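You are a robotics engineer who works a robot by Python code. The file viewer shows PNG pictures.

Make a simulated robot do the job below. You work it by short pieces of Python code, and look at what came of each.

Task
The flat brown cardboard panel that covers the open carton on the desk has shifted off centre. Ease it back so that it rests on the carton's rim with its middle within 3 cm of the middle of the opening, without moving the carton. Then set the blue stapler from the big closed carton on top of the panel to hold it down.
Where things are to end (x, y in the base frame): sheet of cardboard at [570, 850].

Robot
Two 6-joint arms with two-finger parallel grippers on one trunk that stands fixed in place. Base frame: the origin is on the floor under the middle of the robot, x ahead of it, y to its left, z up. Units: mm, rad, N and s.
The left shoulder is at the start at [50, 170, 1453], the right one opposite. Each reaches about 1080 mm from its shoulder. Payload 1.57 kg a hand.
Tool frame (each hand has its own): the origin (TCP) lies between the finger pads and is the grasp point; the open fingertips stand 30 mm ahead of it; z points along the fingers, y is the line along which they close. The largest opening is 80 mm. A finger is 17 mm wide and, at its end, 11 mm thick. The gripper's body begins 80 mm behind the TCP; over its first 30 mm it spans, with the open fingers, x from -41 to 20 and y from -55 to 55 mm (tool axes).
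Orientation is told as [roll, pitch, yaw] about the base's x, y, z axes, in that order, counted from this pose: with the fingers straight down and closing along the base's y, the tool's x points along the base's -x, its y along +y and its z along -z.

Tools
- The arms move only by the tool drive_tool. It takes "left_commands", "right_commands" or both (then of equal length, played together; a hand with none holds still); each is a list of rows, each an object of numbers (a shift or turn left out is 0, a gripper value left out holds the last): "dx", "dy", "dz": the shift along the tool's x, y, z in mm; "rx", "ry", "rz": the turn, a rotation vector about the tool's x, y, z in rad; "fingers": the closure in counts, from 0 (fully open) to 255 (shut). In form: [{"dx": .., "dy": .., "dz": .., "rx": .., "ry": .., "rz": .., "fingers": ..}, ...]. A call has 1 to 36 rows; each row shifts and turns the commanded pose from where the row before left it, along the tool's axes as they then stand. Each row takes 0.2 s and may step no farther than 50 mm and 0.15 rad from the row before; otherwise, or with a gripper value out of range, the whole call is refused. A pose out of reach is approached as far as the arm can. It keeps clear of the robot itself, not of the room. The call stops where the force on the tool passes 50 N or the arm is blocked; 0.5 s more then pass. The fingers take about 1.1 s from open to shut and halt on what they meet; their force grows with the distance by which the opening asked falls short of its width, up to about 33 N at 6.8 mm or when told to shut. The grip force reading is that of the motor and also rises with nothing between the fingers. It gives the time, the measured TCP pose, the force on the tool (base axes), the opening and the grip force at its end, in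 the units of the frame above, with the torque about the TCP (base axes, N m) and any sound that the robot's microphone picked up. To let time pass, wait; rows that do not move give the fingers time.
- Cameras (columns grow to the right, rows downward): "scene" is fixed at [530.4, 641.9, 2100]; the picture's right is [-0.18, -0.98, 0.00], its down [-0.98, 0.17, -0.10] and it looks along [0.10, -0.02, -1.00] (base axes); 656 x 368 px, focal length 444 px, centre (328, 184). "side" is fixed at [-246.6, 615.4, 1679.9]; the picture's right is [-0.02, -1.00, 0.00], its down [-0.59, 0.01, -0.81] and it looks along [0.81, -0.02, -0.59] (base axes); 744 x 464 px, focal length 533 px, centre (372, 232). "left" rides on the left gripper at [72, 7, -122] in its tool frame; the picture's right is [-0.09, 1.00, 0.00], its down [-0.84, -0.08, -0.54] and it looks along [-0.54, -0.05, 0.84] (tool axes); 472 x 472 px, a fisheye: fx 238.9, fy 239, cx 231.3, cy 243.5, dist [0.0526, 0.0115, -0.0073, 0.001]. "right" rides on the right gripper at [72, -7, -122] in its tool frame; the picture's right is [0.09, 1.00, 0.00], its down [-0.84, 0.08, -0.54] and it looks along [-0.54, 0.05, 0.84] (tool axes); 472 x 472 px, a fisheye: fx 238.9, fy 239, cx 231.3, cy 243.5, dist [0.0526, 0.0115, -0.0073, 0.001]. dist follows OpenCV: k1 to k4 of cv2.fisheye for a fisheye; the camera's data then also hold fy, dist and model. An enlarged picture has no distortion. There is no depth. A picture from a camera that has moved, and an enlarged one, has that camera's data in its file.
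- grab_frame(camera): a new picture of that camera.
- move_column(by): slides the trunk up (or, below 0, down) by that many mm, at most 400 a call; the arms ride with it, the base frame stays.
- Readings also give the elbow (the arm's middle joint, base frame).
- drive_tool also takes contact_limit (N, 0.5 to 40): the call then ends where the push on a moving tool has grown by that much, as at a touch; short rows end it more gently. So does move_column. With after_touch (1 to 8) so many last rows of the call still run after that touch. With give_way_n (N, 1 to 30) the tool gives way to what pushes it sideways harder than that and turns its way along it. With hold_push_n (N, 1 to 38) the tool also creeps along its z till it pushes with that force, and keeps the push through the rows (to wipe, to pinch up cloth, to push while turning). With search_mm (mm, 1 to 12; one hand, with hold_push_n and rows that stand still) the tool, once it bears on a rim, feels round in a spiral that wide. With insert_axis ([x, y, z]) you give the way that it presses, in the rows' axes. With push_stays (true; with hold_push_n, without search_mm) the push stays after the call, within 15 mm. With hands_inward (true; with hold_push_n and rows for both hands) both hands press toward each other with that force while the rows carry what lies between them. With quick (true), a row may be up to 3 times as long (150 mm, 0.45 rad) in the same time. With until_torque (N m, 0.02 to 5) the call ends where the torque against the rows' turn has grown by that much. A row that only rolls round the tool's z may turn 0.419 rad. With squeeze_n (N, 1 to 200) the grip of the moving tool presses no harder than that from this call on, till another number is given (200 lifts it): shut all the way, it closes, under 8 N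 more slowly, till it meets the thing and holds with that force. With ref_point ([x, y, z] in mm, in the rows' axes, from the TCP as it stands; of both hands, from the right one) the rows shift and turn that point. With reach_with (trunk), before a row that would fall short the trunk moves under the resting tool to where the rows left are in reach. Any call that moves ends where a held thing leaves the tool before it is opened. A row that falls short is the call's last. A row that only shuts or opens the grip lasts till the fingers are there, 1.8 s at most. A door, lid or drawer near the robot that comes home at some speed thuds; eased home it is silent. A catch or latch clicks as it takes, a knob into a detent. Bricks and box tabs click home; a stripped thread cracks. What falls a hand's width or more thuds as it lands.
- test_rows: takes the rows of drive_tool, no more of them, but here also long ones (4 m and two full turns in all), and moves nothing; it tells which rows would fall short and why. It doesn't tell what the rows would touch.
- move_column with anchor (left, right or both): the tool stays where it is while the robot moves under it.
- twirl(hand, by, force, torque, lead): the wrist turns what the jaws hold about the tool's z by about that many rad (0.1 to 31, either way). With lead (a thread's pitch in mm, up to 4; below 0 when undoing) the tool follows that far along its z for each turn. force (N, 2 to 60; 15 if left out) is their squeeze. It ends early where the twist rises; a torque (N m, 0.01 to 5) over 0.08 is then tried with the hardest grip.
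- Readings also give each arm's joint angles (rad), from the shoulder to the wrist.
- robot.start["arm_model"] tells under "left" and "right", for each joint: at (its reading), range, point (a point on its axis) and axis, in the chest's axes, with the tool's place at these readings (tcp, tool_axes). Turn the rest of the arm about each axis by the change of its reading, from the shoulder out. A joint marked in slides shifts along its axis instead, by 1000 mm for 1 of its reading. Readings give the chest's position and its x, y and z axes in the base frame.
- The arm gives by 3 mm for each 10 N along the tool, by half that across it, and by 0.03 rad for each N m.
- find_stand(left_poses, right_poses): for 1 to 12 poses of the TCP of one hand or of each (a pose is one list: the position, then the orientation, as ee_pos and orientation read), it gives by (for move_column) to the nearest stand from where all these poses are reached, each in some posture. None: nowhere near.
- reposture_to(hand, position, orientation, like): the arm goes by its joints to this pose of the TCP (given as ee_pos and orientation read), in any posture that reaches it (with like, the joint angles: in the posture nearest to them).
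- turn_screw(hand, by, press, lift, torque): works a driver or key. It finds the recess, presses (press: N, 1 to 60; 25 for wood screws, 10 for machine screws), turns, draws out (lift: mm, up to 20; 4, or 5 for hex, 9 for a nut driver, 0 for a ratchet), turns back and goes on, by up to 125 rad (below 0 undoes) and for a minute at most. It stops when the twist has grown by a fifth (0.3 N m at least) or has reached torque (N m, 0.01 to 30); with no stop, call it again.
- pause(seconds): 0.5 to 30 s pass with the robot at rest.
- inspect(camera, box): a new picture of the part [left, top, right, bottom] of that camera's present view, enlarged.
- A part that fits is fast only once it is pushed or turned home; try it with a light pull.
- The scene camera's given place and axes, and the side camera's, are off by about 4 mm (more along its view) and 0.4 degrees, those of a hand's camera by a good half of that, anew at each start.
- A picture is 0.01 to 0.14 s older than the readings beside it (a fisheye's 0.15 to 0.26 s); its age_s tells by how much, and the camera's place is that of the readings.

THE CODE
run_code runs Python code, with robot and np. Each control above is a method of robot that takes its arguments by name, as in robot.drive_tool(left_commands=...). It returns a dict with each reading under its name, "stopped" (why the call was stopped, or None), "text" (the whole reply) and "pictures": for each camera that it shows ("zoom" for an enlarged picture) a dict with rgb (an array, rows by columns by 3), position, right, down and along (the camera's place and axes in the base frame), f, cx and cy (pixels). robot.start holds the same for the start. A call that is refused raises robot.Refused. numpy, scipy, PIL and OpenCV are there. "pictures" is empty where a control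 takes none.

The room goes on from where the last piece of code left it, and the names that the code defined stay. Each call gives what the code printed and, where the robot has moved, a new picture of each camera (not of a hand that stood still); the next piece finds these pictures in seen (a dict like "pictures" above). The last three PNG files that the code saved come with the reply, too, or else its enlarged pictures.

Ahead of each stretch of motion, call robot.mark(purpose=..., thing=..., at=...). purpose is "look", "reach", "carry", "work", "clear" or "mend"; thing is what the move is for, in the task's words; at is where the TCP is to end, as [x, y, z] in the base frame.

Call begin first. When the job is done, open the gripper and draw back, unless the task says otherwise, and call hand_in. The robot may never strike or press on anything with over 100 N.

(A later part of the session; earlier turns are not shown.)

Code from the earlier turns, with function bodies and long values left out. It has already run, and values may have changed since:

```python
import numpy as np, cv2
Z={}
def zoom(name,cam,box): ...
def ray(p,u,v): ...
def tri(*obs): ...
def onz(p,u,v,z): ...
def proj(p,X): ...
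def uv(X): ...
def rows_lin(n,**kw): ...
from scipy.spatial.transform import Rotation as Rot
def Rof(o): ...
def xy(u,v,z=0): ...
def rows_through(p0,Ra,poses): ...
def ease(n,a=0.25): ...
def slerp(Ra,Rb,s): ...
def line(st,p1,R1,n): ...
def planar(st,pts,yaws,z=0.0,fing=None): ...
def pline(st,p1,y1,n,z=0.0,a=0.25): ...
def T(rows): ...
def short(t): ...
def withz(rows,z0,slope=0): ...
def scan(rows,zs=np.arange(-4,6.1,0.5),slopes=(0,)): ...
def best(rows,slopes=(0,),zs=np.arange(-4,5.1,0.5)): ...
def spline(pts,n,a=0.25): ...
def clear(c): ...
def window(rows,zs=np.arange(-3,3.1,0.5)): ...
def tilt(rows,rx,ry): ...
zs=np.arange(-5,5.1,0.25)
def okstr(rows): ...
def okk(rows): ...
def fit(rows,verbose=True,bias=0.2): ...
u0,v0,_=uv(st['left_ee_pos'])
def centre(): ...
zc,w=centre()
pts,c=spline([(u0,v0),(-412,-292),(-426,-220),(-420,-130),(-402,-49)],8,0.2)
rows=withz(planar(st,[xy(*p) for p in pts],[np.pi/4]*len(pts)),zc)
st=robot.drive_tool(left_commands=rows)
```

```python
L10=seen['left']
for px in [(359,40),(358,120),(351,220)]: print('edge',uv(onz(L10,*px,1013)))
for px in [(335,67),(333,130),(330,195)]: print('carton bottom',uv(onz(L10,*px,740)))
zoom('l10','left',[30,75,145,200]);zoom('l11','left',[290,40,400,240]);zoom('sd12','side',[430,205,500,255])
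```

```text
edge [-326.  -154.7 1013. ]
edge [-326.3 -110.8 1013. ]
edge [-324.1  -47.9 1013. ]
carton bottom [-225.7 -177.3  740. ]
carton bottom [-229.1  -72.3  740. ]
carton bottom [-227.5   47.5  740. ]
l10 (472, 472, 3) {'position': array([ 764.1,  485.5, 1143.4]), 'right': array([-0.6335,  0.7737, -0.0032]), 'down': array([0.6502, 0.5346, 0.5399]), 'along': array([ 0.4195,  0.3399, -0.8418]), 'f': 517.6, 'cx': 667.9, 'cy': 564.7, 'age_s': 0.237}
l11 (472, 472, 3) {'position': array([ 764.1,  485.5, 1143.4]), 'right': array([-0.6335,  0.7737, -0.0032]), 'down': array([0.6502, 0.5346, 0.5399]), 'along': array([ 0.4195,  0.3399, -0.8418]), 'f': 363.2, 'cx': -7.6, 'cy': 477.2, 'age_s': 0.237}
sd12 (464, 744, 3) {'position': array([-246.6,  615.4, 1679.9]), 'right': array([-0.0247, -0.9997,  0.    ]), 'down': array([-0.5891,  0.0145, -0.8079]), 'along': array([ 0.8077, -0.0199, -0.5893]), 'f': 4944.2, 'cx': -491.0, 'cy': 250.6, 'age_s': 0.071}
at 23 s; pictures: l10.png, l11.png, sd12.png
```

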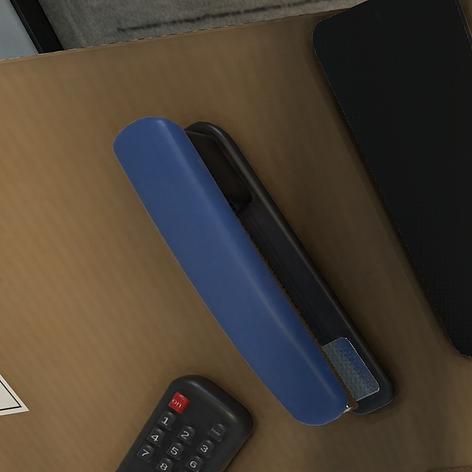

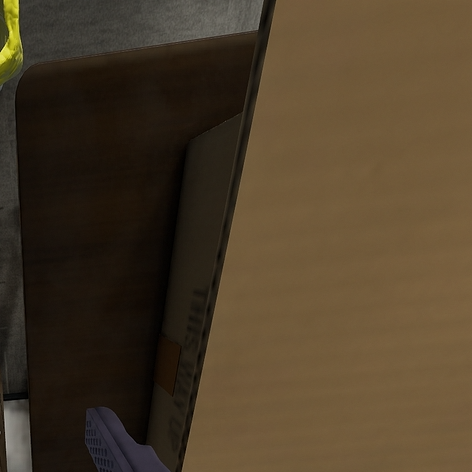

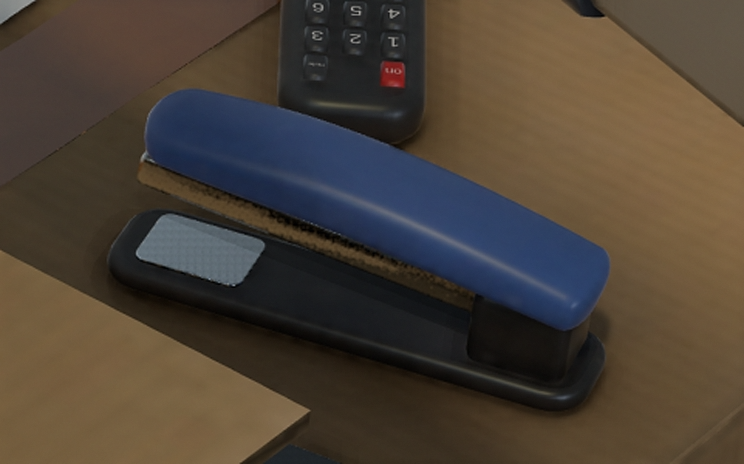

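```python
zc,w=centre();print(zc,w)
u0,v0,_=uv(st['left_ee_pos'])
tgt=xy(-358.5,v0+5,1020)
rows=withz(pline(st,tgt,np.pi/4,9,a=0.15),zc)
robot.mark(purpose='work',thing='cardboard panel',at=[float(x) for x in tgt])
st=robot.drive_tool(left_commands=rows,contact_limit=7)
print(st['text']);print(uv(st['left_ee_pos']))
a=zoom('sc1e','scene',[190,20,290,120]);b=zoom('sc2e','scene',[50,220,150,320]);c=zoom('sd10e','side',[320,280,450,400])
```

```text
-0.625 (-2.75, 1.5)
t: 25.6
left_ee_pos: [793.0, 562.8, 1020.3]
left_orientation: [-0.001, 0.006, 0.787]
left_wrist_force: [1.5, -0.1, 1.8]
left_wrist_torque: [0.01, 0.04, -0.02]
left_gripper_width: 79.9
left_finger_force: 0.0
left_joint angles: [0.485, 0.0, 0.211, 0.229, 0.002, -1.573, 0.302]
left_elbow: [704.5, 513.7, 1237.5]
right_ee_pos: [669.6, 25.5, 1020.2]
right_orientation: [-0.001, 0.001, -0.002]
right_wrist_force: [0.2, -0.1, -0.2]
right_wrist_torque: [0.02, -0.02, 0.0]
right_gripper_width: 79.9
right_finger_force: 0.1
right_joint angles: [-0.304, 0.0, 0.122, 0.127, 0.0, -1.571, 0.304]
right_elbow: [573.9, -6.8, 1242.7]
left joints allow a turn about the tool's z of: [3.316, -2.618]
trunk travel left (down, up): [-747.0, 223.0]
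chest position: [-0.0, 1.4, 1240.6]
chest axes: [[1.0, 0.0, -0.0008], [0.0, 1.0, -0.0007], [0.0008, 0.0007, 1.0]]
[-360.8  -45.4 1020.3]
sc1e (368, 656, 3) {'position': array([ 530.4,  641.9, 2100. ]), 'right': array([-0.1755, -0.9845,  0.    ]), 'down': array([-0.9796,  0.1747, -0.0992]), 'along': array([ 0.0977, -0.0174, -0.9951]), 'f': 1632.8, 'cx': 651.8, 'cy': 603.5, 'age_s': 0.106}
sc2e (368, 656, 3) {'position': array([ 530.4,  641.9, 2100. ]), 'right': array([-0.1755, -0.9845,  0.    ]), 'down': array([-0.9796,  0.1747, -0.0992]), 'along': array([ 0.0977, -0.0174, -0.9951]), 'f': 1632.8, 'cx': 1167.0, 'cy': -132.5, 'age_s': 0.106}
sd10e (464, 744, 3) {'position': array([-246.6,  615.4, 1679.9]), 'right': array([-0.0247, -0.9997,  0.    ]), 'down': array([-0.5891,  0.0145, -0.8079]), 'along': array([ 0.8077, -0.0199, -0.5893]), 'f': 2060.1, 'cx': 321.7, 'cy': -185.6, 'age_s': 0.12}
at 26 s; pictures: scene, left, side, sc1e.png, sc2e.png, sd10e.png
```

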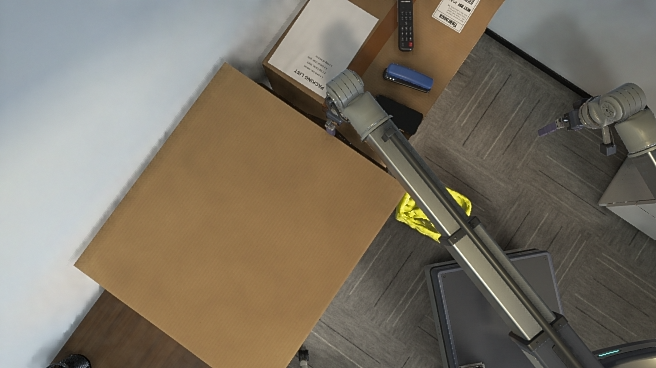

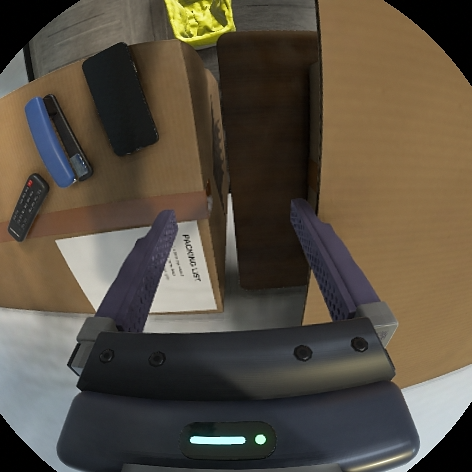

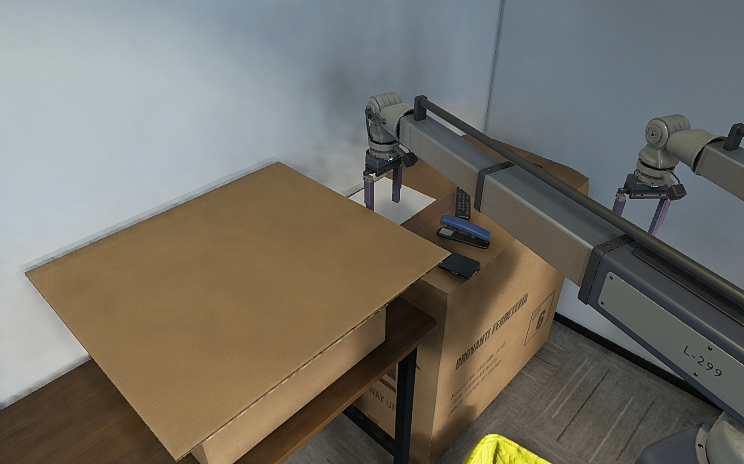

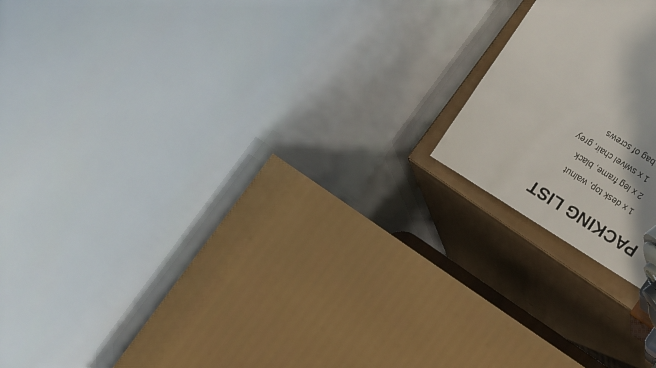

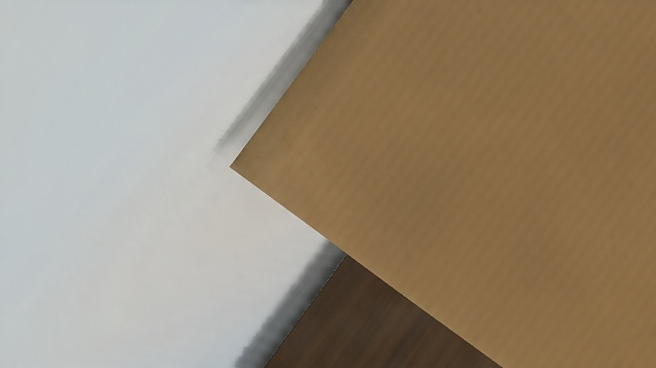

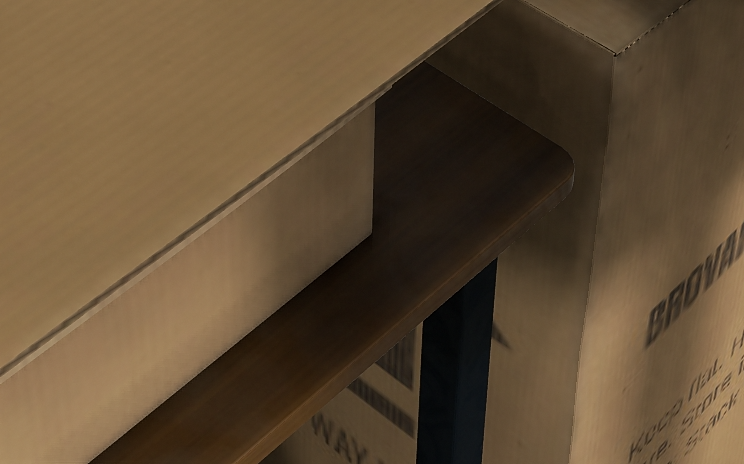

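```python
a4,b4=uv(onz(Z['sc1e'],273,153,1013)),uv(onz(Z['sc2e'],230,166,1013))
print(a4,b4,'mid',(a4[0]+b4[0])/2,(a4[1]+b4[1])/2-280)
print('red',tri((Z['l1'],152,411),(Z['l3'],143,401),(Z['l10'],179,403)),tri((Z['l1'],152,411),(Z['l3'],143,401),(Z['l10'],179,403),(Z['sd12'],393,73)))
print('label corner',tri((Z['l2'],267,220),(Z['l10'],28,410)))
print('anvil back near',tri((Z['l3'],286,250),(Z['l10'],344,336),(Z['l1'],268,247)),tri((Z['l3'],286,250),(Z['l10'],344,336),(Z['sd12'],239,286)))
print('anvil front near',tri((Z['l3'],333,280),(Z['l10'],379,389),(Z['sd12'],135,256)))
print('top back near corner',tri((Z['l3'],138,166),(Z['l1'],127,184),(Z['sd12'],568,329)))
print('top back far corner',tri((Z['l3'],100,212),(Z['l1'],98,233),(Z['l10'],113,146)))
print('top front far corner',tri((Z['l3'],316,360),(Z['l1'],310,336),(Z['l10'],305,422)))
print('top front near corner',tri((Z['l3'],348,317),(Z['l1'],337,291),(Z['l10'],346,402)))
print('anvil on z803 (side)',[onz(Z['sd12'],*p,803) for p in [(163,212),(267,239),(239,287),(134,256)]])
zoom('l12','left',[10,80,120,200])
```

```text
[-314.5  278.8 1013. ] [ 305.8  279.1 1013. ] mid -4.349999999999994 -1.0499999999999545
red (array([1024.4,  306.7,  819.9]), [0.6, 1.2, 1.0]) (array([1025.9,  307.1,  817. ]), [0.4, 0.9, 2.4, 1.9])
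label corner (array([1107.4,  220.6,  802.4]), [0.6, 0.6])
anvil back near (array([924.9, 369.2, 813.2]), [1.3, 0.9, 0.5]) (array([926.6, 369.2, 808.5]), [1.0, 2.2, 1.4])
anvil front near (array([942.9, 397.9, 808.1]), [1.3, 2.6, 1.4])
top back near corner (array([877. , 284.2, 826.8]), [0.1, 0.1, 0.0])
top back far corner (array([898.5, 267. , 840.2]), [1.7, 0.5, 1.6])
top front far corner (array([962.6, 384.2, 856.4]), [1.3, 1.0, 0.4])
top front near corner (array([938.7, 396.6, 852.2]), [1.6, 0.6, 1.0])
anvil on z803 (side) [array([970.3, 386.4, 803. ]), array([955.6, 356.8, 803. ]), array([931.5, 368.8, 803. ]), array([947.9, 398.1, 803. ])]
l12 (472, 472, 3) {'position': array([ 736.7,  515.5, 1142.5]), 'right': array([-0.6406,  0.7678, -0.0014]), 'down': array([0.6462, 0.5401, 0.5393]), 'along': array([ 0.4148,  0.3445, -0.8422]), 'f': 471.5, 'cx': 708.0, 'cy': 543.5, 'age_s': 0.252}
at 26 s; pictures: l12.png
```

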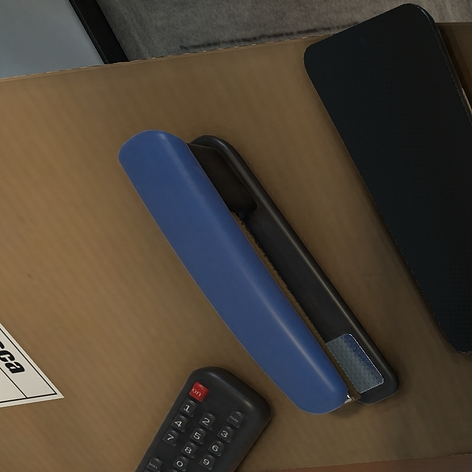

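```python
def go(p1,y1,n,a=0.2,tries=3):
    global st
    for k in range(tries):
        zc,w=centre()
        d=np.linalg.norm(np.array(p1[:2])-np.array(st['left_ee_pos'][:2]))
        nn=n if k==0 else max(2,int(np.ceil(d/40))+1)
        rows=withz(pline(st,p1,y1,nn,a=a),zc)
        st=robot.drive_tool(left_commands=rows)
        if 'out of reach' not in st['text']: break
        print('fell short at',st['left_ee_pos'])
    print(st['text'])
G=np.array([916.5,328.5]);YG=np.radians(61.2)
print(T(withz(pline(st,G,YG,7,a=0.2),centre()[0]+0.5)))
robot.mark(purpose='reach',thing='blue stapler',at=[916.5,328.5,832.])
go(G,YG,7)
zoom('l13','left',[170,110,310,290])
```

```text
left hand would fall short: row 7 (row 7: joint 2, 3 at its end (1 is at the shoulder); short by 22.0 mm and 0.017 rad; no clear posture reaches the last pose from here; with reach_with the robot looks for a place from which the rows are in reach)
fell short at [904.3, 349.9, 1019.6]
fell short at [905.5, 346.2, 1020.1]
fell short at [910.0, 335.9, 1021.2]
t: 28.8
left_ee_pos: [910.0, 335.9, 1021.2]
left_orientation: [-0.012, -0.002, 1.059]
left_wrist_force: [-0.6, 0.2, 0.3]
left_wrist_torque: [0.0, 0.01, 0.0]
left_gripper_width: 80.1
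left_finger_force: 0.1
left_joint angles: [0.194, 0.0, 0.234, 0.237, 0.005, -1.559, 0.866]
left_elbow: [807.7, 319.8, 1241.5]
left hand out of reach, approached as far as the arm can: row 2 (row 2: joint 2, 3 at its end (1 is at the shoulder); short by 12.0 mm and 0.017 rad)
right_ee_pos: [669.7, 25.2, 1020.2]
right_orientation: [0.001, 0.001, -0.002]
right_wrist_force: [-0.3, -0.3, 0.3]
right_wrist_torque: [-0.01, -0.01, 0.01]
right_gripper_width: 79.9
right_finger_force: 0.1
right_joint angles: [-0.304, 0.0, 0.122, 0.127, 0.0, -1.571, 0.304]
right_elbow: [573.9, -6.8, 1242.7]
left joints allow a turn about the tool's z of: [3.84, -2.094]
trunk travel left (down, up): [-747.0, 223.0]
chest position: [0.1, 1.1, 1240.6]
chest axes: [[1.0, 0.0001, -0.0009], [-0.0001, 1.0, -0.0005], [0.0009, 0.0005, 1.0]]
l13 (472, 472, 3) {'position': array([ 865.1,  277.2, 1142.5]), 'right': array([-0.8221,  0.5692, -0.0128]), 'down': array([0.4721, 0.694 , 0.5436]), 'along': array([ 0.3183,  0.4408, -0.8392]), 'f': 564.1, 'cx': 211.3, 'cy': 357.2, 'age_s': 0.246}
at 29 s; pictures: scene, left, side, l13.png
```

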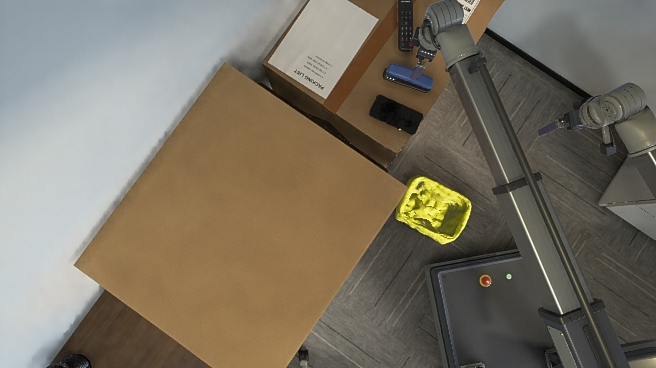

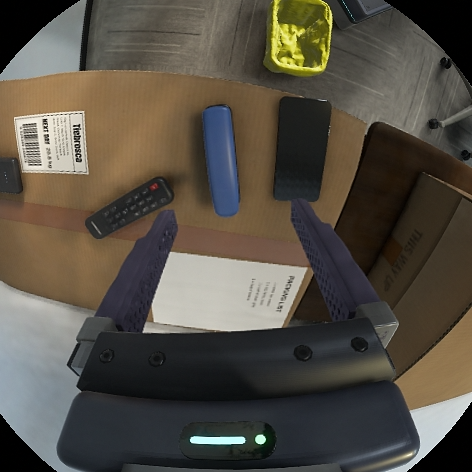

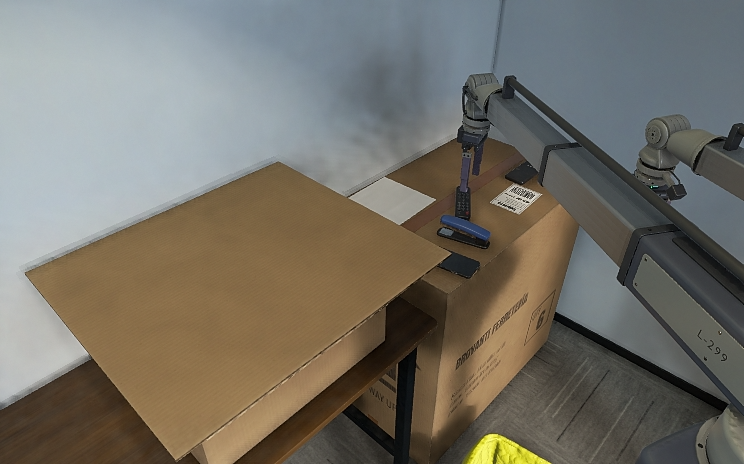

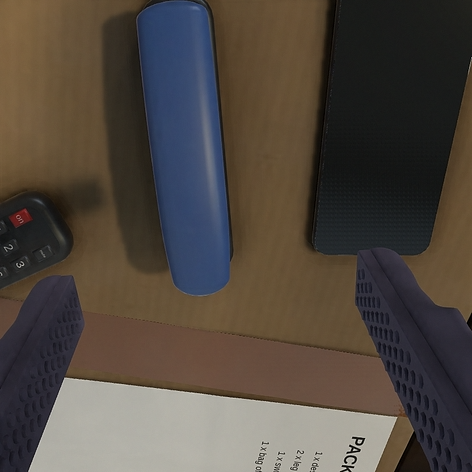

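```python
p=zoom('l14','left',[160,95,285,225])
q=zoom('l15','left',[10,100,180,250])
```

```text
l14 (472, 472, 3) {'position': array([ 865.1,  277.2, 1142.5]), 'right': array([-0.8221,  0.5692, -0.0128]), 'down': array([0.4721, 0.694 , 0.5436]), 'along': array([ 0.3183,  0.4408, -0.8392]), 'f': 737.2, 'cx': 268.3, 'cy': 528.8, 'age_s': 0.246}
l15 (472, 472, 3) {'position': array([ 865.1,  277.2, 1142.5]), 'right': array([-0.8221,  0.5692, -0.0128]), 'down': array([0.4721, 0.694 , 0.5436]), 'along': array([ 0.3183,  0.4408, -0.8392]), 'f': 390.3, 'cx': 556.7, 'cy': 409.2, 'age_s': 0.246}
at 29 s; pictures: l14.png, l15.png
```

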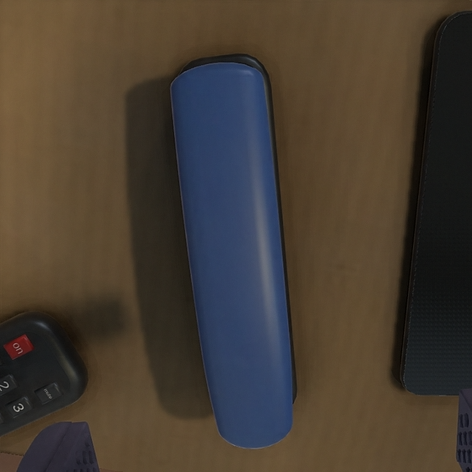

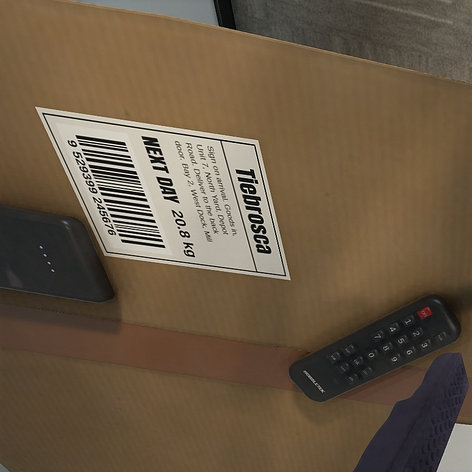

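```python
from scipy.optimize import least_squares
obs={'LA':[('l2',160,149),('sd9',509,229),('l15',259,143)],
'LB':[('l2',267,220),('sd9',358,167),('l15',291,281),('l10',28,410),('l12',63,398)],
'LC':[('l2',44,282),('sd9',628,125),('l15',35,106)],
'red':[('l1',152,411),('l3',143,401),('l10',179,403),('l12',198,391),('l14',18,347),('sd12',393,73),('sc4',349,1)],
'C':[('l4',42,279),('l6',88,212),('sc3',370,142),('sd3',557,355)],
'A':[('l5',237,389),('sc1',369,80),('sd2',403,123)],
'B':[('sc2',241,207),('sd4',249,132)],
'cart':[('l9',274,126),('sd10',372,234)],
'anv':[('l3',286,250),('l10',344,336),('l12',346,334),('sd12',239,286),('sc4b',249,202)]}
known=[([792.6,215.8,1202.4],'sd8',128,347),([792.6,124.8,1202.4],'sd8',269,346),([670.9,69.5,1202.4],'sd8',434,434),([670.9,-21.5,1202.4],'sd8',586,433)]
def grp(n): return 0 if n[0]=='l' else (1 if n.startswith('sd') else 2)
def corr(n,x,p=None):
    p=dict(Z[n] if p is None else p);g=x[6*grp(n):6*grp(n)+6]
    M=np.array([p['right'],p['down'],p['along']]).T
    M2=M@Rot.from_rotvec(g[:3]).as_matrix();p['position']=p['position']+M@g[3:]
    p['right'],p['down'],p['along']=M2.T;return p
def bundle():
    names=list(obs);X0=np.array([tri(*[(Z[n],u,v) for n,u,v in obs[k]])[0] for k in names])
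    def res(x):
        r=[];X=x[18:].reshape(-1,3)
        for i,k in enumerate(names):
            for n,u,v in obs[k]:
                r+=list((proj(corr(n,x),X[i])-[u,v])/(Z[n]['f']*(0.0025 if n[0]=='l' else 0.001)))
        for Pt,n,u,v in known: r+=list((proj(corr(n,x),Pt)-[u,v])/(Z[n]['f']*0.002))
        for g,(sr,sp) in enumerate([(0.003,1.5),(0.005,3),(0.005,3)]):
            r+=list(x[6*g:6*g+3]/sr)+list(x[6*g+3:6*g+6]/sp)
        return np.array(r)
    s=least_squares(res,np.r_[np.zeros(18),X0.ravel()],x_scale='jac')
    print('rms',np.sqrt(np.mean(s.fun**2)),s.x[:18].round(4).reshape(3,6))
    for k,X in zip(names,s.x[18:].reshape(-1,3)): print(k,X.round(1))
    return s.x
XB=bundle()
p=corr('l14',XB)
bk=[onz(p,171,88,836),onz(p,267,84,836)];fr=[onz(p,216,420,848),onz(p,294,415,848)];md=[onz(p,187,250,845),onz(p,284,245,845)]
for e in (bk,md,fr): print(np.mean(e,0).round(1),np.linalg.norm(e[0]-e[1]).round(1))
d=np.mean(fr,0)-np.mean(bk,0);print(np.degrees(np.arctan2(d[1],d[0])))
print('ends',onz(p,218,63,836),onz(p,256,447,850),'base back',onz(p,228,54,803),'base near edge',onz(p,272,90,803),onz(p,297,390,803))
```

```text
rms 0.6545815048394413 [[-3.8000e-03 -2.2000e-03  1.1000e-03 -9.1980e-01  1.3637e+00  2.9140e-01]
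 [ 4.0000e-03  2.9000e-03  8.0000e-04 -1.8575e+00  2.5950e-01 -4.9572e+00]
 [ 2.6000e-03 -6.0000e-04 -8.0000e-04 -1.1715e+00  2.5872e+00 -7.6250e-01]]
LA [1045.4  144.9  800.4]
LB [1112.   218.5  801.6]
LC [1153.5   43.7  803.8]
red [1028.3  304.4  819. ]
C [ 543.8  309.8 1015.2]
A [ 938.6  703.6 1018.9]
B [ 502.5 1140.1 1018.7]
cart [610.7 562.2 744.9]
anv [929.5 367.5 811.7]
[891.2 274.7 836. ] 34.4
[917.5 321.3 845. ] 37.6
[951.8 382.8 848. ] 34.1
60.734222011067594
ends [887.3 269.  836. ] [959.1 393.9 850. ] base back [884.6 267.9 803. ] base near edge [877.4 287.5 803. ] [939.3 398.5 803. ]
at 29 s; pictures: none, as the robot has not moved
```

```python
YG=np.radians(60.7);LEAN=-0.14
RG=Rof([0,LEAN,YG])
def line3(st,p1,R1,n,a=0.25):
    p0=np.array(st['left_ee_pos'],float);Ra=Rof(st['left_orientation']);poses=[]
    h=lambda R:219*R[2,2]
    for s in ease(n,a):
        R=slerp(Ra,R1,s);q=p0[:2]+(np.array(p1[:2])-p0[:2])*s
        poses.append((np.r_[q,p0[2]+h(R)-h(Ra)],R))
    return rows_through(p0,Ra,poses)
G=np.array([920.,326.6])
base=line3(st,G,RG,4)
print(' '*0+''.join('|' if abs(z-round(z))<.01 else ' ' for z in zs));print(okstr(base));print(T(base));print(centre())
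```

```text
|   |   |   |   |   |   |   |   |   |   |
..........#################...#..........
every row is in reach
(-0.375, (-2.5, 1.75))
at 29 s; pictures: scene, side
```

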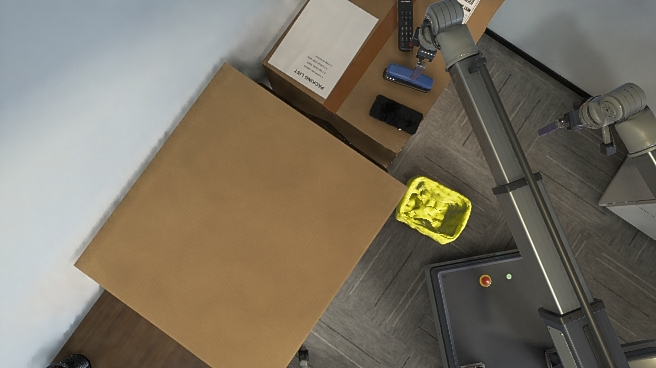

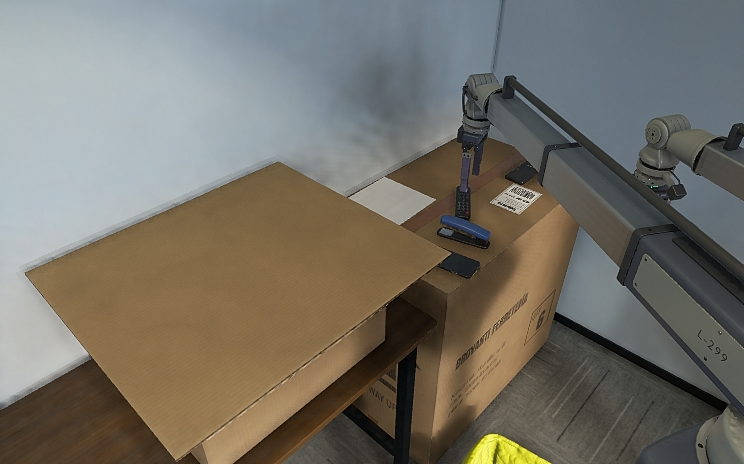

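```python
robot.mark(purpose='reach',thing='blue stapler',at=[920.,326.6,835.])
st=robot.drive_tool(left_commands=withz(base,-0.5))
print(st['text'][:420])
if np.linalg.norm(np.array(st['left_ee_pos'][:2])-G)<6:
    st=robot.move_column(by=-150)
    print(st['text'])
    zoom('l16','left',[140,110,340,340]);zoom('sd13','side',[420,170,520,260]);zoom('l17','left',[10,120,180,300])
```

```text
t: 30.3
left_ee_pos: [917.9, 327.6, 1022.9]
left_orientation: [0.008, -0.145, 1.059]
left_wrist_force: [-0.5, -0.4, 0.1]
left_wrist_torque: [-0.02, 0.02, 0.02]
left_gripper_width: 80.1
left_finger_force: 0.0
left_joint angles: [0.15, 0.0, 0.23, 0.232, -0.119, -1.485, 0.913]
left_elbow: [802.7, 284.6, 1242.5]
right_ee_pos: [669.7, 25.1, 1020.1]
right_orientation: [0.001, 0.001, -0.002]
right_wrist_force: [0.4, -1.2, 0
t: 32.5
left_ee_pos: [917.3, 327.4, 872.5]
left_orientation: [0.004, -0.145, 1.057]
left_wrist_force: [-0.1, -0.6, 0.8]
left_wrist_torque: [0.0, 0.0, -0.03]
left_gripper_width: 80.1
left_finger_force: 0.1
left_joint angles: [0.15, 0.0, 0.229, 0.232, -0.119, -1.485, 0.915]
left_elbow: [802.8, 281.7, 1092.8]
right_ee_pos: [668.5, 24.6, 870.1]
right_orientation: [0.001, 0.001, -0.002]
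right_wrist_force: [-0.3, -0.1, -0.7]
right_wrist_torque: [0.0, -0.02, 0.01]
right_gripper_width: 79.9
right_finger_force: 0.0
right_joint angles: [-0.304, 0.0, 0.122, 0.127, 0.0, -1.571, 0.304]
right_elbow: [572.3, -6.1, 1093.3]
trunk travel left (down, up): [-597.0, 373.0]
chest position: [2.0, 1.0, 1090.9]
chest axes: [[1.0, 0.0, -0.0008], [0.0, 1.0, -0.0004], [0.0008, 0.0004, 1.0]]
l16 (472, 472, 3) {'position': array([868.6, 252.2, 982.8]), 'right': array([-0.8227,  0.5682,  0.0194]), 'down': array([0.4392, 0.6136, 0.6561]), 'along': array([ 0.3609,  0.5483, -0.7544]), 'f': 427.2, 'cx': 215.6, 'cy': 279.3, 'age_s': 0.243}
sd13 (464, 744, 3) {'position': array([-246.6,  615.4, 1679.9]), 'right': array([-0.0247, -0.9997,  0.    ]), 'down': array([-0.5891,  0.0145, -0.8079]), 'along': array([ 0.8077, -0.0199, -0.5893]), 'f': 2746.8, 'cx': -133.2, 'cy': 319.6, 'age_s': 0.077}
l17 (472, 472, 3) {'position': array([868.6, 252.2, 982.8]), 'right': array([-0.8227,  0.5682,  0.0194]), 'down': array([0.4392, 0.6136, 0.6561]), 'along': array([ 0.3609,  0.5483, -0.7544]), 'f': 410.8, 'cx': 561.6, 'cy': 326.8, 'age_s': 0.243}
at 32 s; pictures: scene, right, left, side, l16.png, sd13.png, l17.png
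```

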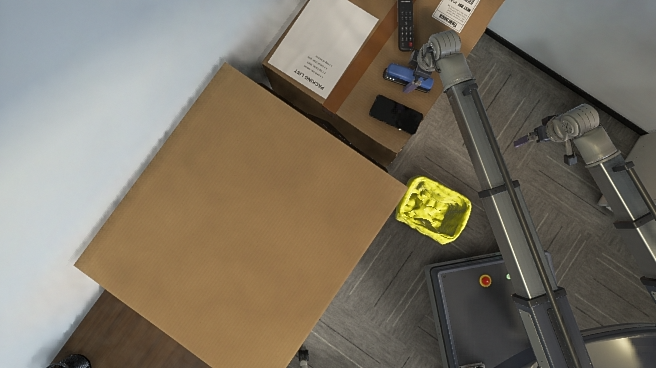

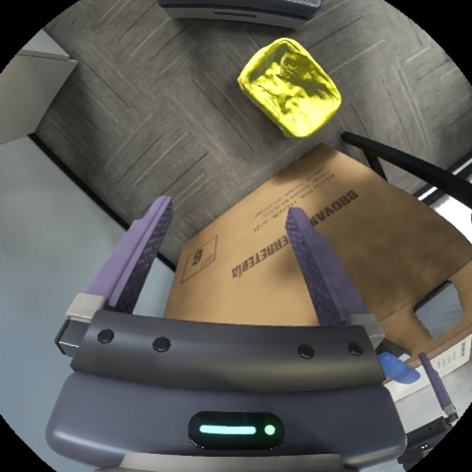

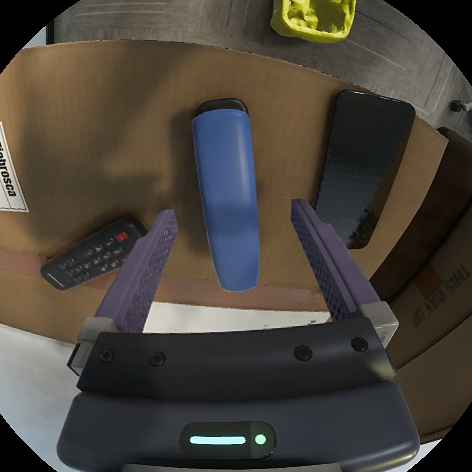

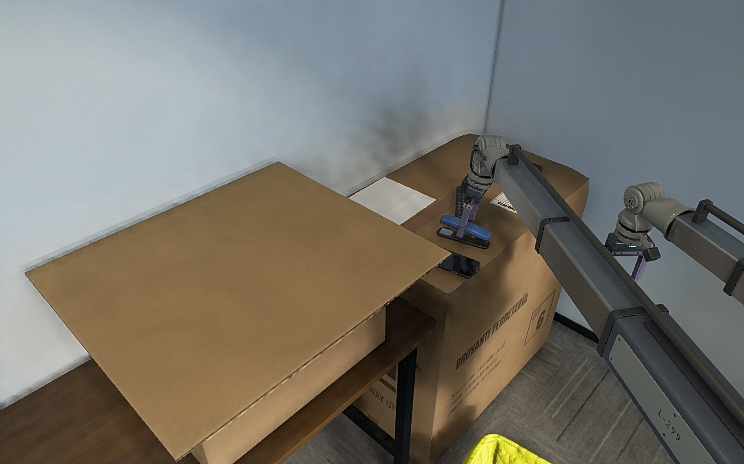

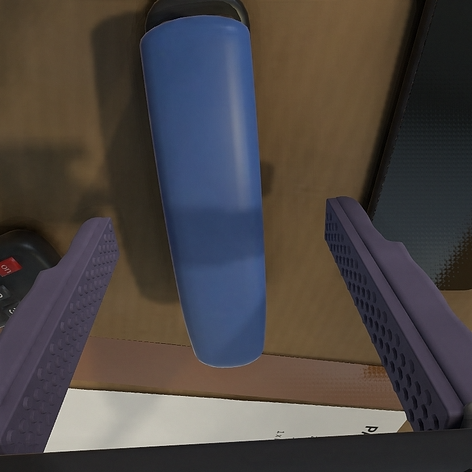

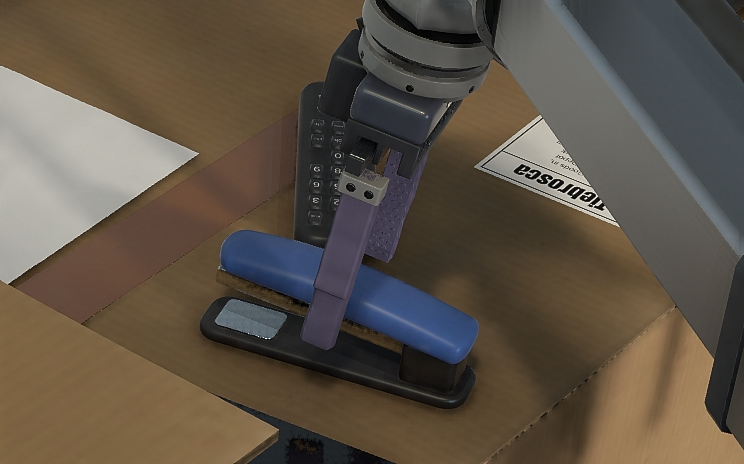

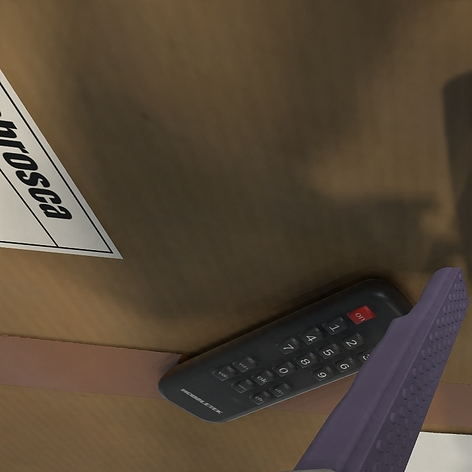

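```python
obs['LB']+= [('l17',123,259),('sd13',474,167)]
obs['red']+=[('l17',361,316),('l16',8,267)]
XB=bundle()
Rn=Rof(st['left_orientation']);pn=np.array(st['left_ee_pos'])
for sx in (-8.5,8.5): 
    q=pn+Rn@np.array([sx,51,30]);print(q.round(1),proj(corr('sd13',XB),q).round(1))
for sy in (-40,40):
  for sx in (-8.5,8.5):
    q=pn+Rn@np.array([sx,sy,30]);print(sy,sx,proj(corr('l16',XB),q).round(1),proj(Z['l16'],q).round(1))
# base bottom edge on the near side, seen from the side camera
c=np.array([922,330,0.]);h=np.array([np.cos(YG),np.sin(YG),0]);n=np.array([-h[1],h[0],0])
for px in [(212,339),(330,375),(445,408)]:
    o,d=ray(corr('sd13',XB),*px);t=(18-(o-c)@n)/(d@n);print((o+t*d).round(1))
```

```text
rms 0.6829514601933394 [[-4.6000e-03 -7.0000e-04  7.0000e-04 -1.1872e+00  1.1866e+00 -5.8740e-01]
 [ 4.5000e-03  2.4000e-03  1.1000e-03 -1.3422e+00  5.0630e-01 -5.1345e+00]
 [ 2.2000e-03 -7.0000e-04 -1.4000e-03 -1.0866e+00  2.7313e+00 -9.6500e-01]]
LA [1044.7  145.3  801.8]
LB [1111.4  219.2  802.2]
LC [1152.7   44.6  805.1]
red [1027.2  305.4  820.9]
C [ 543.4  309.9 1015.9]
A [ 937.5  703.7 1020.4]
B [ 501.7 1139.6 1020. ]
cart [610.3 562.4 746. ]
anv [928.8 367.9 813.1]
[879.  363.6 844.2] [298.3 346.8]
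[870.8 348.9 841.8] [328.8 359.8]
-40 -8.5 [124.2 248. ] [120.7 252.7]
-40 8.5 [115.  209.5] [111.4 214.3]
40 -8.5 [321.8 231.4] [318.9 236.3]
40 8.5 [323.7 191. ] [320.6 196. ]
[939.3 397.5 805.8]
[906.4 338.9 805. ]
[875.4 283.8 805.7]
at 32 s; pictures: none, as the robot has not moved
```

```python
st=robot.move_column(by=-37,contact_limit=5)
print(st['text'])
zoom('sd14','side',[430,205,500,255])
```

```text
t: 35.6
left_ee_pos: [917.2, 327.1, 835.7]
left_orientation: [0.006, -0.143, 1.056]
left_wrist_force: [-0.3, 0.8, -0.5]
left_wrist_torque: [0.0, -0.02, -0.01]
left_gripper_width: 80.1
left_finger_force: 0.0
left_joint angles: [0.15, 0.0, 0.23, 0.232, -0.117, -1.487, 0.913]
left_elbow: [802.9, 284.1, 1056.5]
right_ee_pos: [670.2, 24.2, 834.6]
right_orientation: [0.001, 0.001, -0.002]
right_wrist_force: [0.3, -0.8, 0.6]
right_wrist_torque: [-0.01, 0.03, -0.01]
right_gripper_width: 79.9
right_finger_force: 0.0
right_joint angles: [-0.302, 0.0, 0.122, 0.127, 0.0, -1.571, 0.302]
right_elbow: [573.7, -5.4, 1057.2]
trunk travel left (down, up): [-560.0, 410.0]
chest position: [1.2, 0.4, 1054.0]
chest axes: [[1.0, 0.0, -0.0009], [0.0, 1.0, -0.0005], [0.0009, 0.0005, 1.0]]
sd14 (464, 744, 3) {'position': array([-246.6,  615.4, 1679.9]), 'right': array([-0.0247, -0.9997,  0.    ]), 'down': array([-0.5891,  0.0145, -0.8079]), 'along': array([ 0.8077, -0.0199, -0.5893]), 'f': 4944.2, 'cx': -491.0, 'cy': 250.6, 'age_s': 0.067}
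at 36 s; pictures: scene, right, left, side, sd14.png
```

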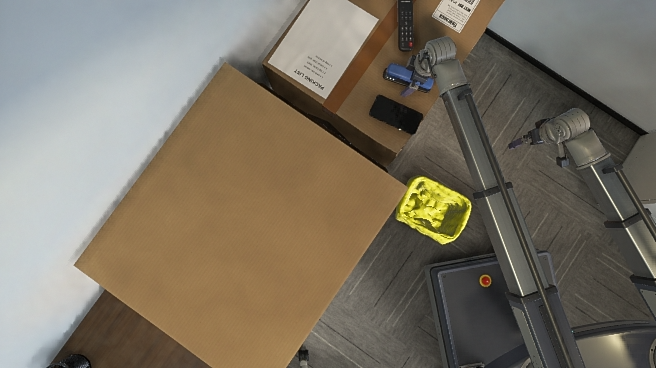

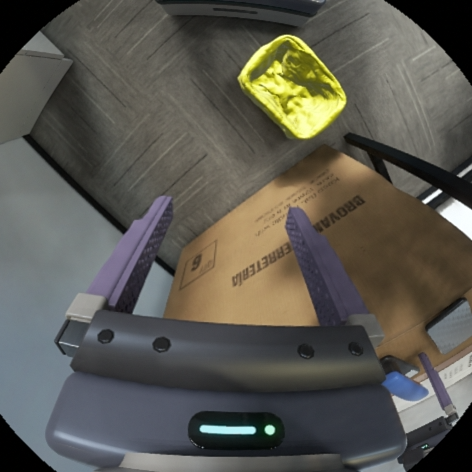

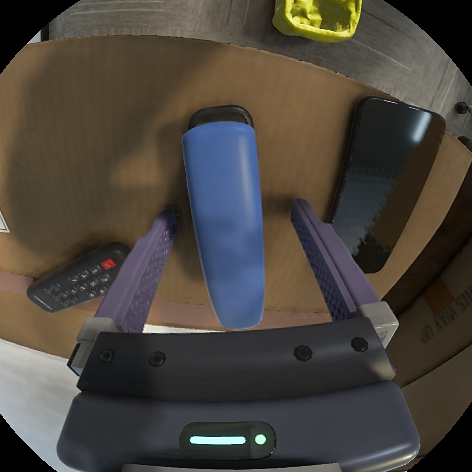

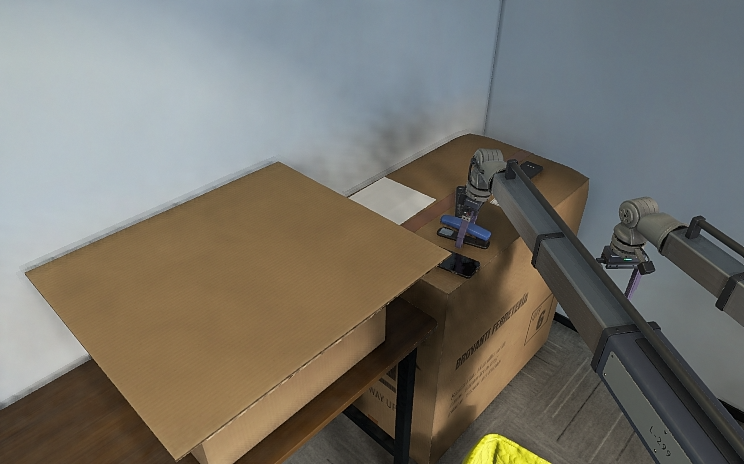

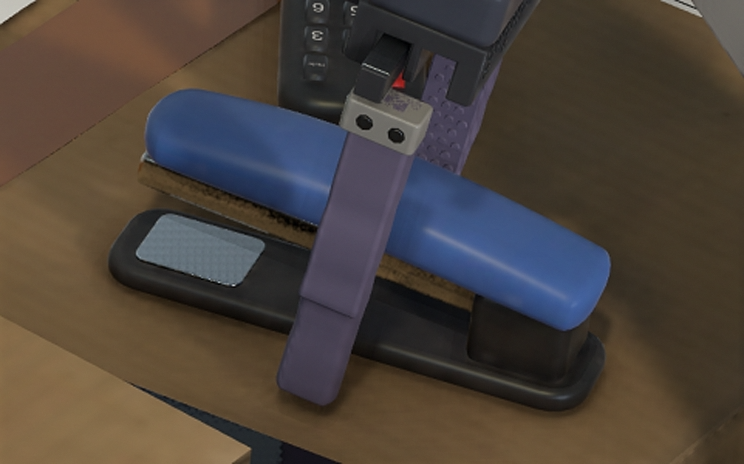

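```python
st=robot.drive_tool(left_commands=[dict(fingers=255)])
print(st['text'][:700])
zoom('sd15','side',[430,205,500,255])
```

```text
t: 36.8
left_ee_pos: [916.4, 326.6, 835.1]
left_orientation: [0.008, -0.142, 1.058]
left_wrist_force: [0.7, -0.9, 0.0]
left_mean force: [0.25, -0.02, 0.06]
left_wrist_torque: [-0.02, -0.02, -0.02]
left_gripper_width: 37.4
left_finger_force: 33.0
left_joint angles: [0.15, 0.0, 0.23, 0.232, -0.117, -1.487, 0.913]
left_elbow: [803.8, 284.7, 1057.1]
right_ee_pos: [670.2, 24.0, 834.1]
right_orientation: [0.001, 0.001, -0.002]
right_wrist_force: [1.0, 1.1, -0.6]
right_mean force: [0.02, 0.1, -0.25]
right_wrist_torque: [0.01, 0.0, -0.01]
right_gripper_width: 79.9
right_finger_force: 0.0
right_joint angles: [-0.302, 0.0, 0.122, 0.127, 0.0, -1.571, 0.302]
right_elbow: [573.7, -5.4, 1057.2]
left joint
sd15 (464, 744, 3) {'position': array([-246.6,  615.4, 1679.9]), 'right': array([-0.0247, -0.9997,  0.    ]), 'down': array([-0.5891,  0.0145, -0.8079]), 'along': array([ 0.8077, -0.0199, -0.5893]), 'f': 4944.2, 'cx': -491.0, 'cy': 250.6, 'age_s': 0.089}
at 37 s; pictures: scene, left, side, sd15.png
```

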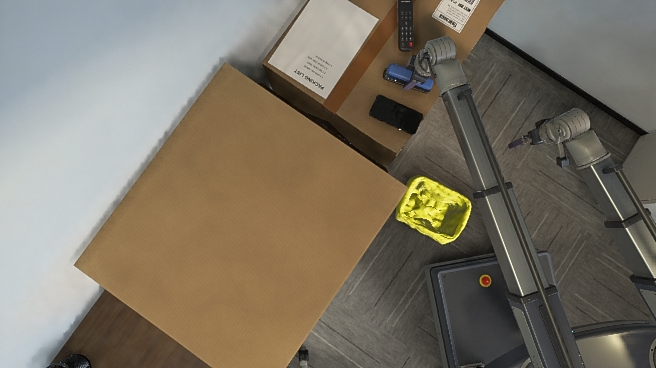

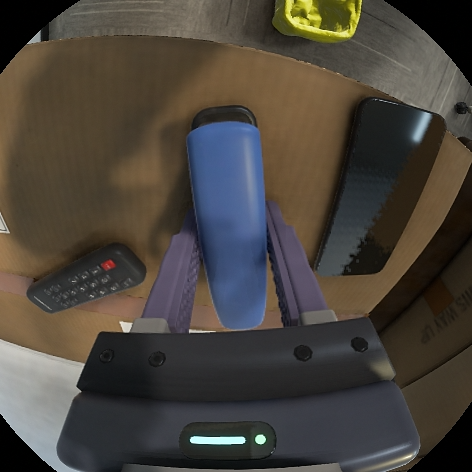

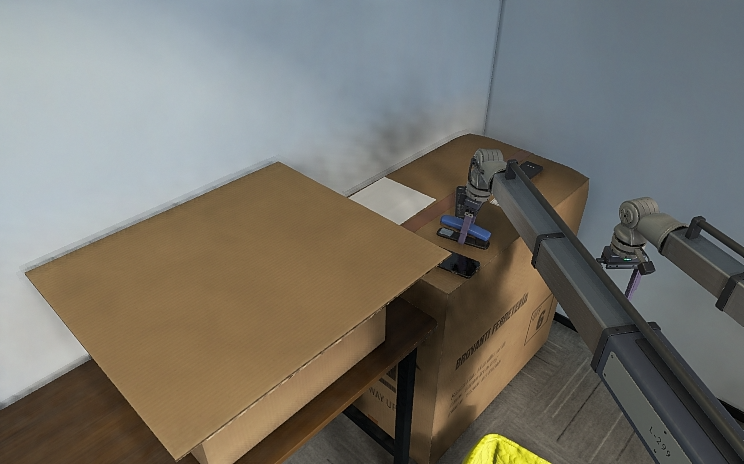

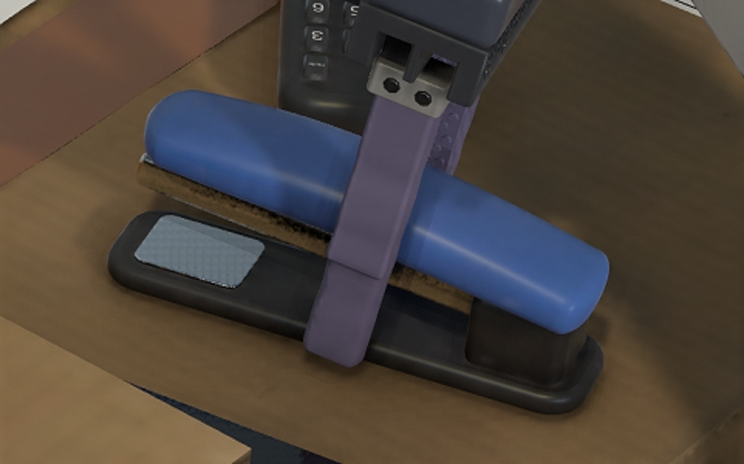

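```python
robot.mark(purpose='carry',thing='blue stapler',at=[567.,845.,1049.])
st=robot.move_column(by=255)
print(st['text'])
```

```text
t: 40.3
left_ee_pos: [917.9, 327.3, 1089.9]
left_orientation: [0.008, -0.142, 1.058]
left_wrist_force: [-0.6, -0.5, -2.4]
left_wrist_torque: [0.03, 0.02, 0.04]
left_gripper_width: 37.4
left_finger_force: 33.0
left_joint angles: [0.15, 0.0, 0.23, 0.232, -0.117, -1.489, 0.913]
left_elbow: [801.2, 284.8, 1307.7]
right_ee_pos: [671.2, 25.1, 1090.3]
right_orientation: [-0.001, 0.001, -0.002]
right_wrist_force: [-0.3, -0.2, 0.6]
right_wrist_torque: [-0.01, 0.05, -0.02]
right_gripper_width: 79.9
right_finger_force: 0.1
right_joint angles: [-0.304, 0.0, 0.122, 0.127, 0.0, -1.571, 0.304]
right_elbow: [576.3, -5.2, 1311.8]
trunk travel left (down, up): [-815.0, 155.0]
chest position: [1.9, 1.0, 1308.8]
chest axes: [[1.0, 0.0, -0.0011], [0.0, 1.0, -0.0005], [0.0011, 0.0005, 1.0]]
at 40 s; pictures: scene, right, left, side
```

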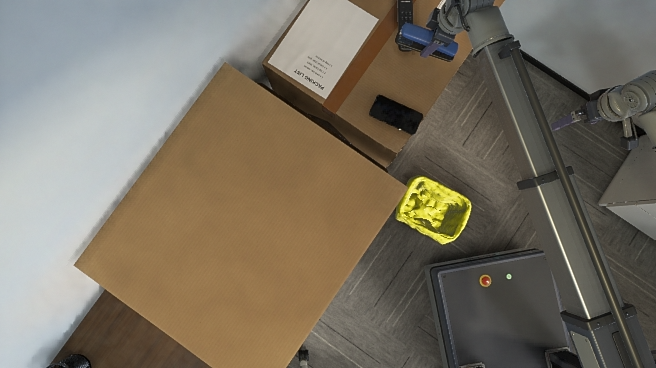

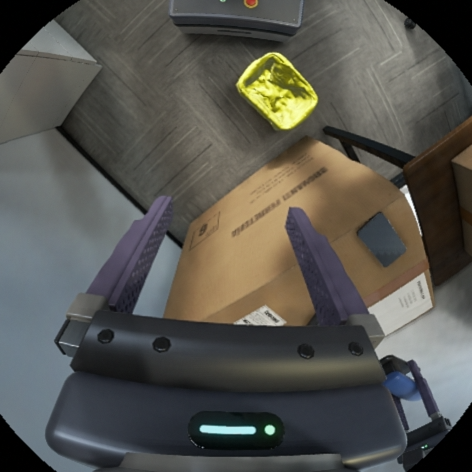

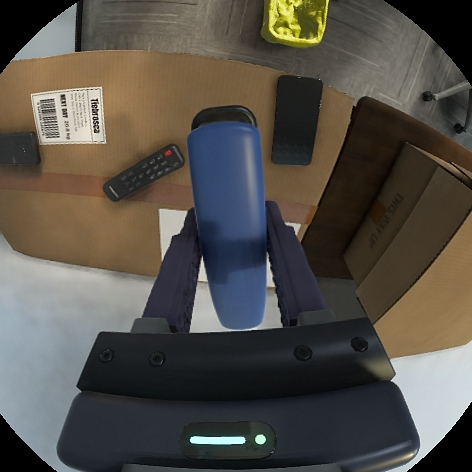

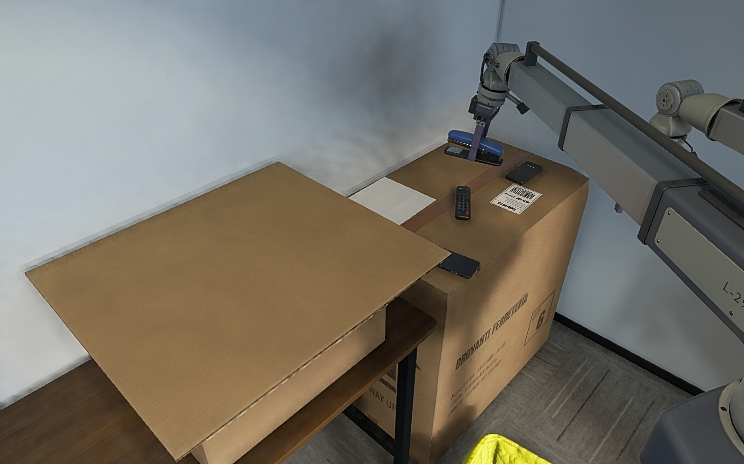

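```python
PL=np.array([567.,845.])
def hrows(st,p1,n,a=0.2):
    R=Rof(st['left_orientation']);d=np.r_[np.array(p1[:2])-np.array(st['left_ee_pos'][:2]),0.];s=np.diff(np.r_[0,ease(n,a)])
    return [dict(zip(('dx','dy','dz'),map(float,R.T@d*k))) for k in s]
def addz(st,rows,z0,slope):
    R=Rof(st['left_orientation']);dn=R.T@np.array([0,0,-1.]);L=np.array([np.linalg.norm([q['dx'],q['dy'],q['dz']]) for q in rows]);L/=L.sum();out=[]
    for i,(q,l) in enumerate(zip(rows,L)):
        e=dn*(slope*l+(z0 if i==0 else 0));q=dict(q)
        for k,v in zip(('dx','dy','dz'),e): q[k]+=float(v)
        out.append(q)
    return out
full=hrows(st,PL,1)[0]
first={k:v*12/625 for k,v in full.items()};rest={k:v*(1-12/625) for k,v in full.items()}
ruler=''.join('|' if abs(z-round(z))<.01 else ' ' for z in zs);print(ruler)
s0=''.join('#' if okk(addz(st,[first,first],z,0)) else '.' for z in zs);print(s0)
idx=[i for i,ch in enumerate(s0) if ch=='#'];zc=float(np.median(zs[idx]));print(zc)
zz=np.arange(-10,10.1,0.5)
s1=''.join('#' if okk(addz(st,[first,rest],zc,z)) else '.' for z in zz);print(s1,[z for z,ch in zip(zz,s1) if ch=='#'])
```

```text
|   |   |   |   |   |   |   |   |   |   |
............####################.........
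0.375
.................##...................... [np.float64(-1.5), np.float64(-1.0)]
at 40 s; pictures: scene, side
```

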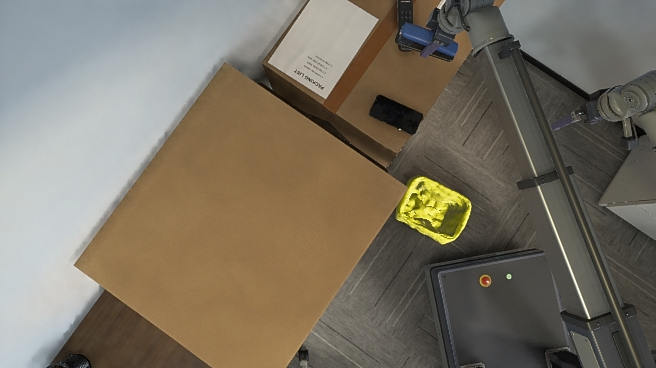

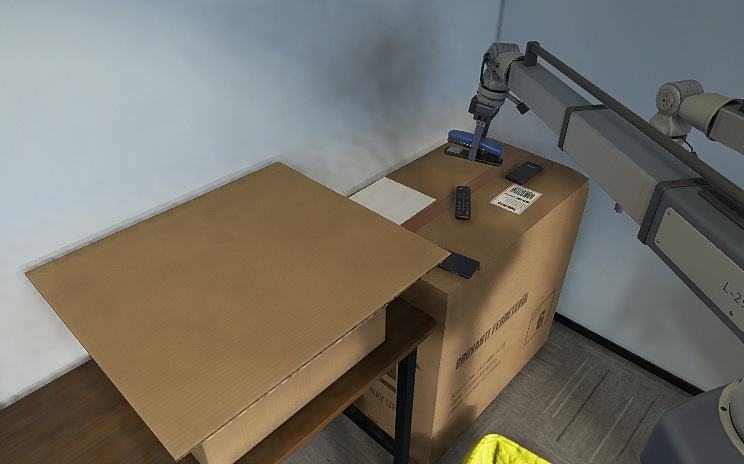

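```python
base=hrows(st,PL,15,a=0.2)
print([round(float(np.hypot(q['dx'],q['dy']))) for q in base])
r=fit(base,verbose=False,bias=0)
cum=np.cumsum([a['dz']-b['dz'] for a,b in zip(r,base)]);print(cum.round(1))
pat=np.array([-0.1,-0.3,-1.2,-1.2,-1.8,-1.9,-1.8,-1.4,-1.7,-1.5,-1.4,-1.2,-0.7,0,-0.1])
print((cum-pat).round(1),np.polyfit(ease(15,0.2),cum-pat,1))
```

```text
[13, 34, 47, 48, 48, 48, 48, 48, 48, 48, 48, 48, 47, 34, 13]
[ 0.3  0.1 -1.  -1.  -2.6 -2.6 -2.3 -1.5 -2.3 -1.9 -2.1 -1.5 -0.7  0.4
  0. ]
[ 0.4  0.4  0.2  0.2 -0.8 -0.7 -0.5 -0.1 -0.6 -0.4 -0.7 -0.3  0.   0.4
  0.1] [-0.23770778 -0.03322252]
at 40 s; pictures: scene, side
```

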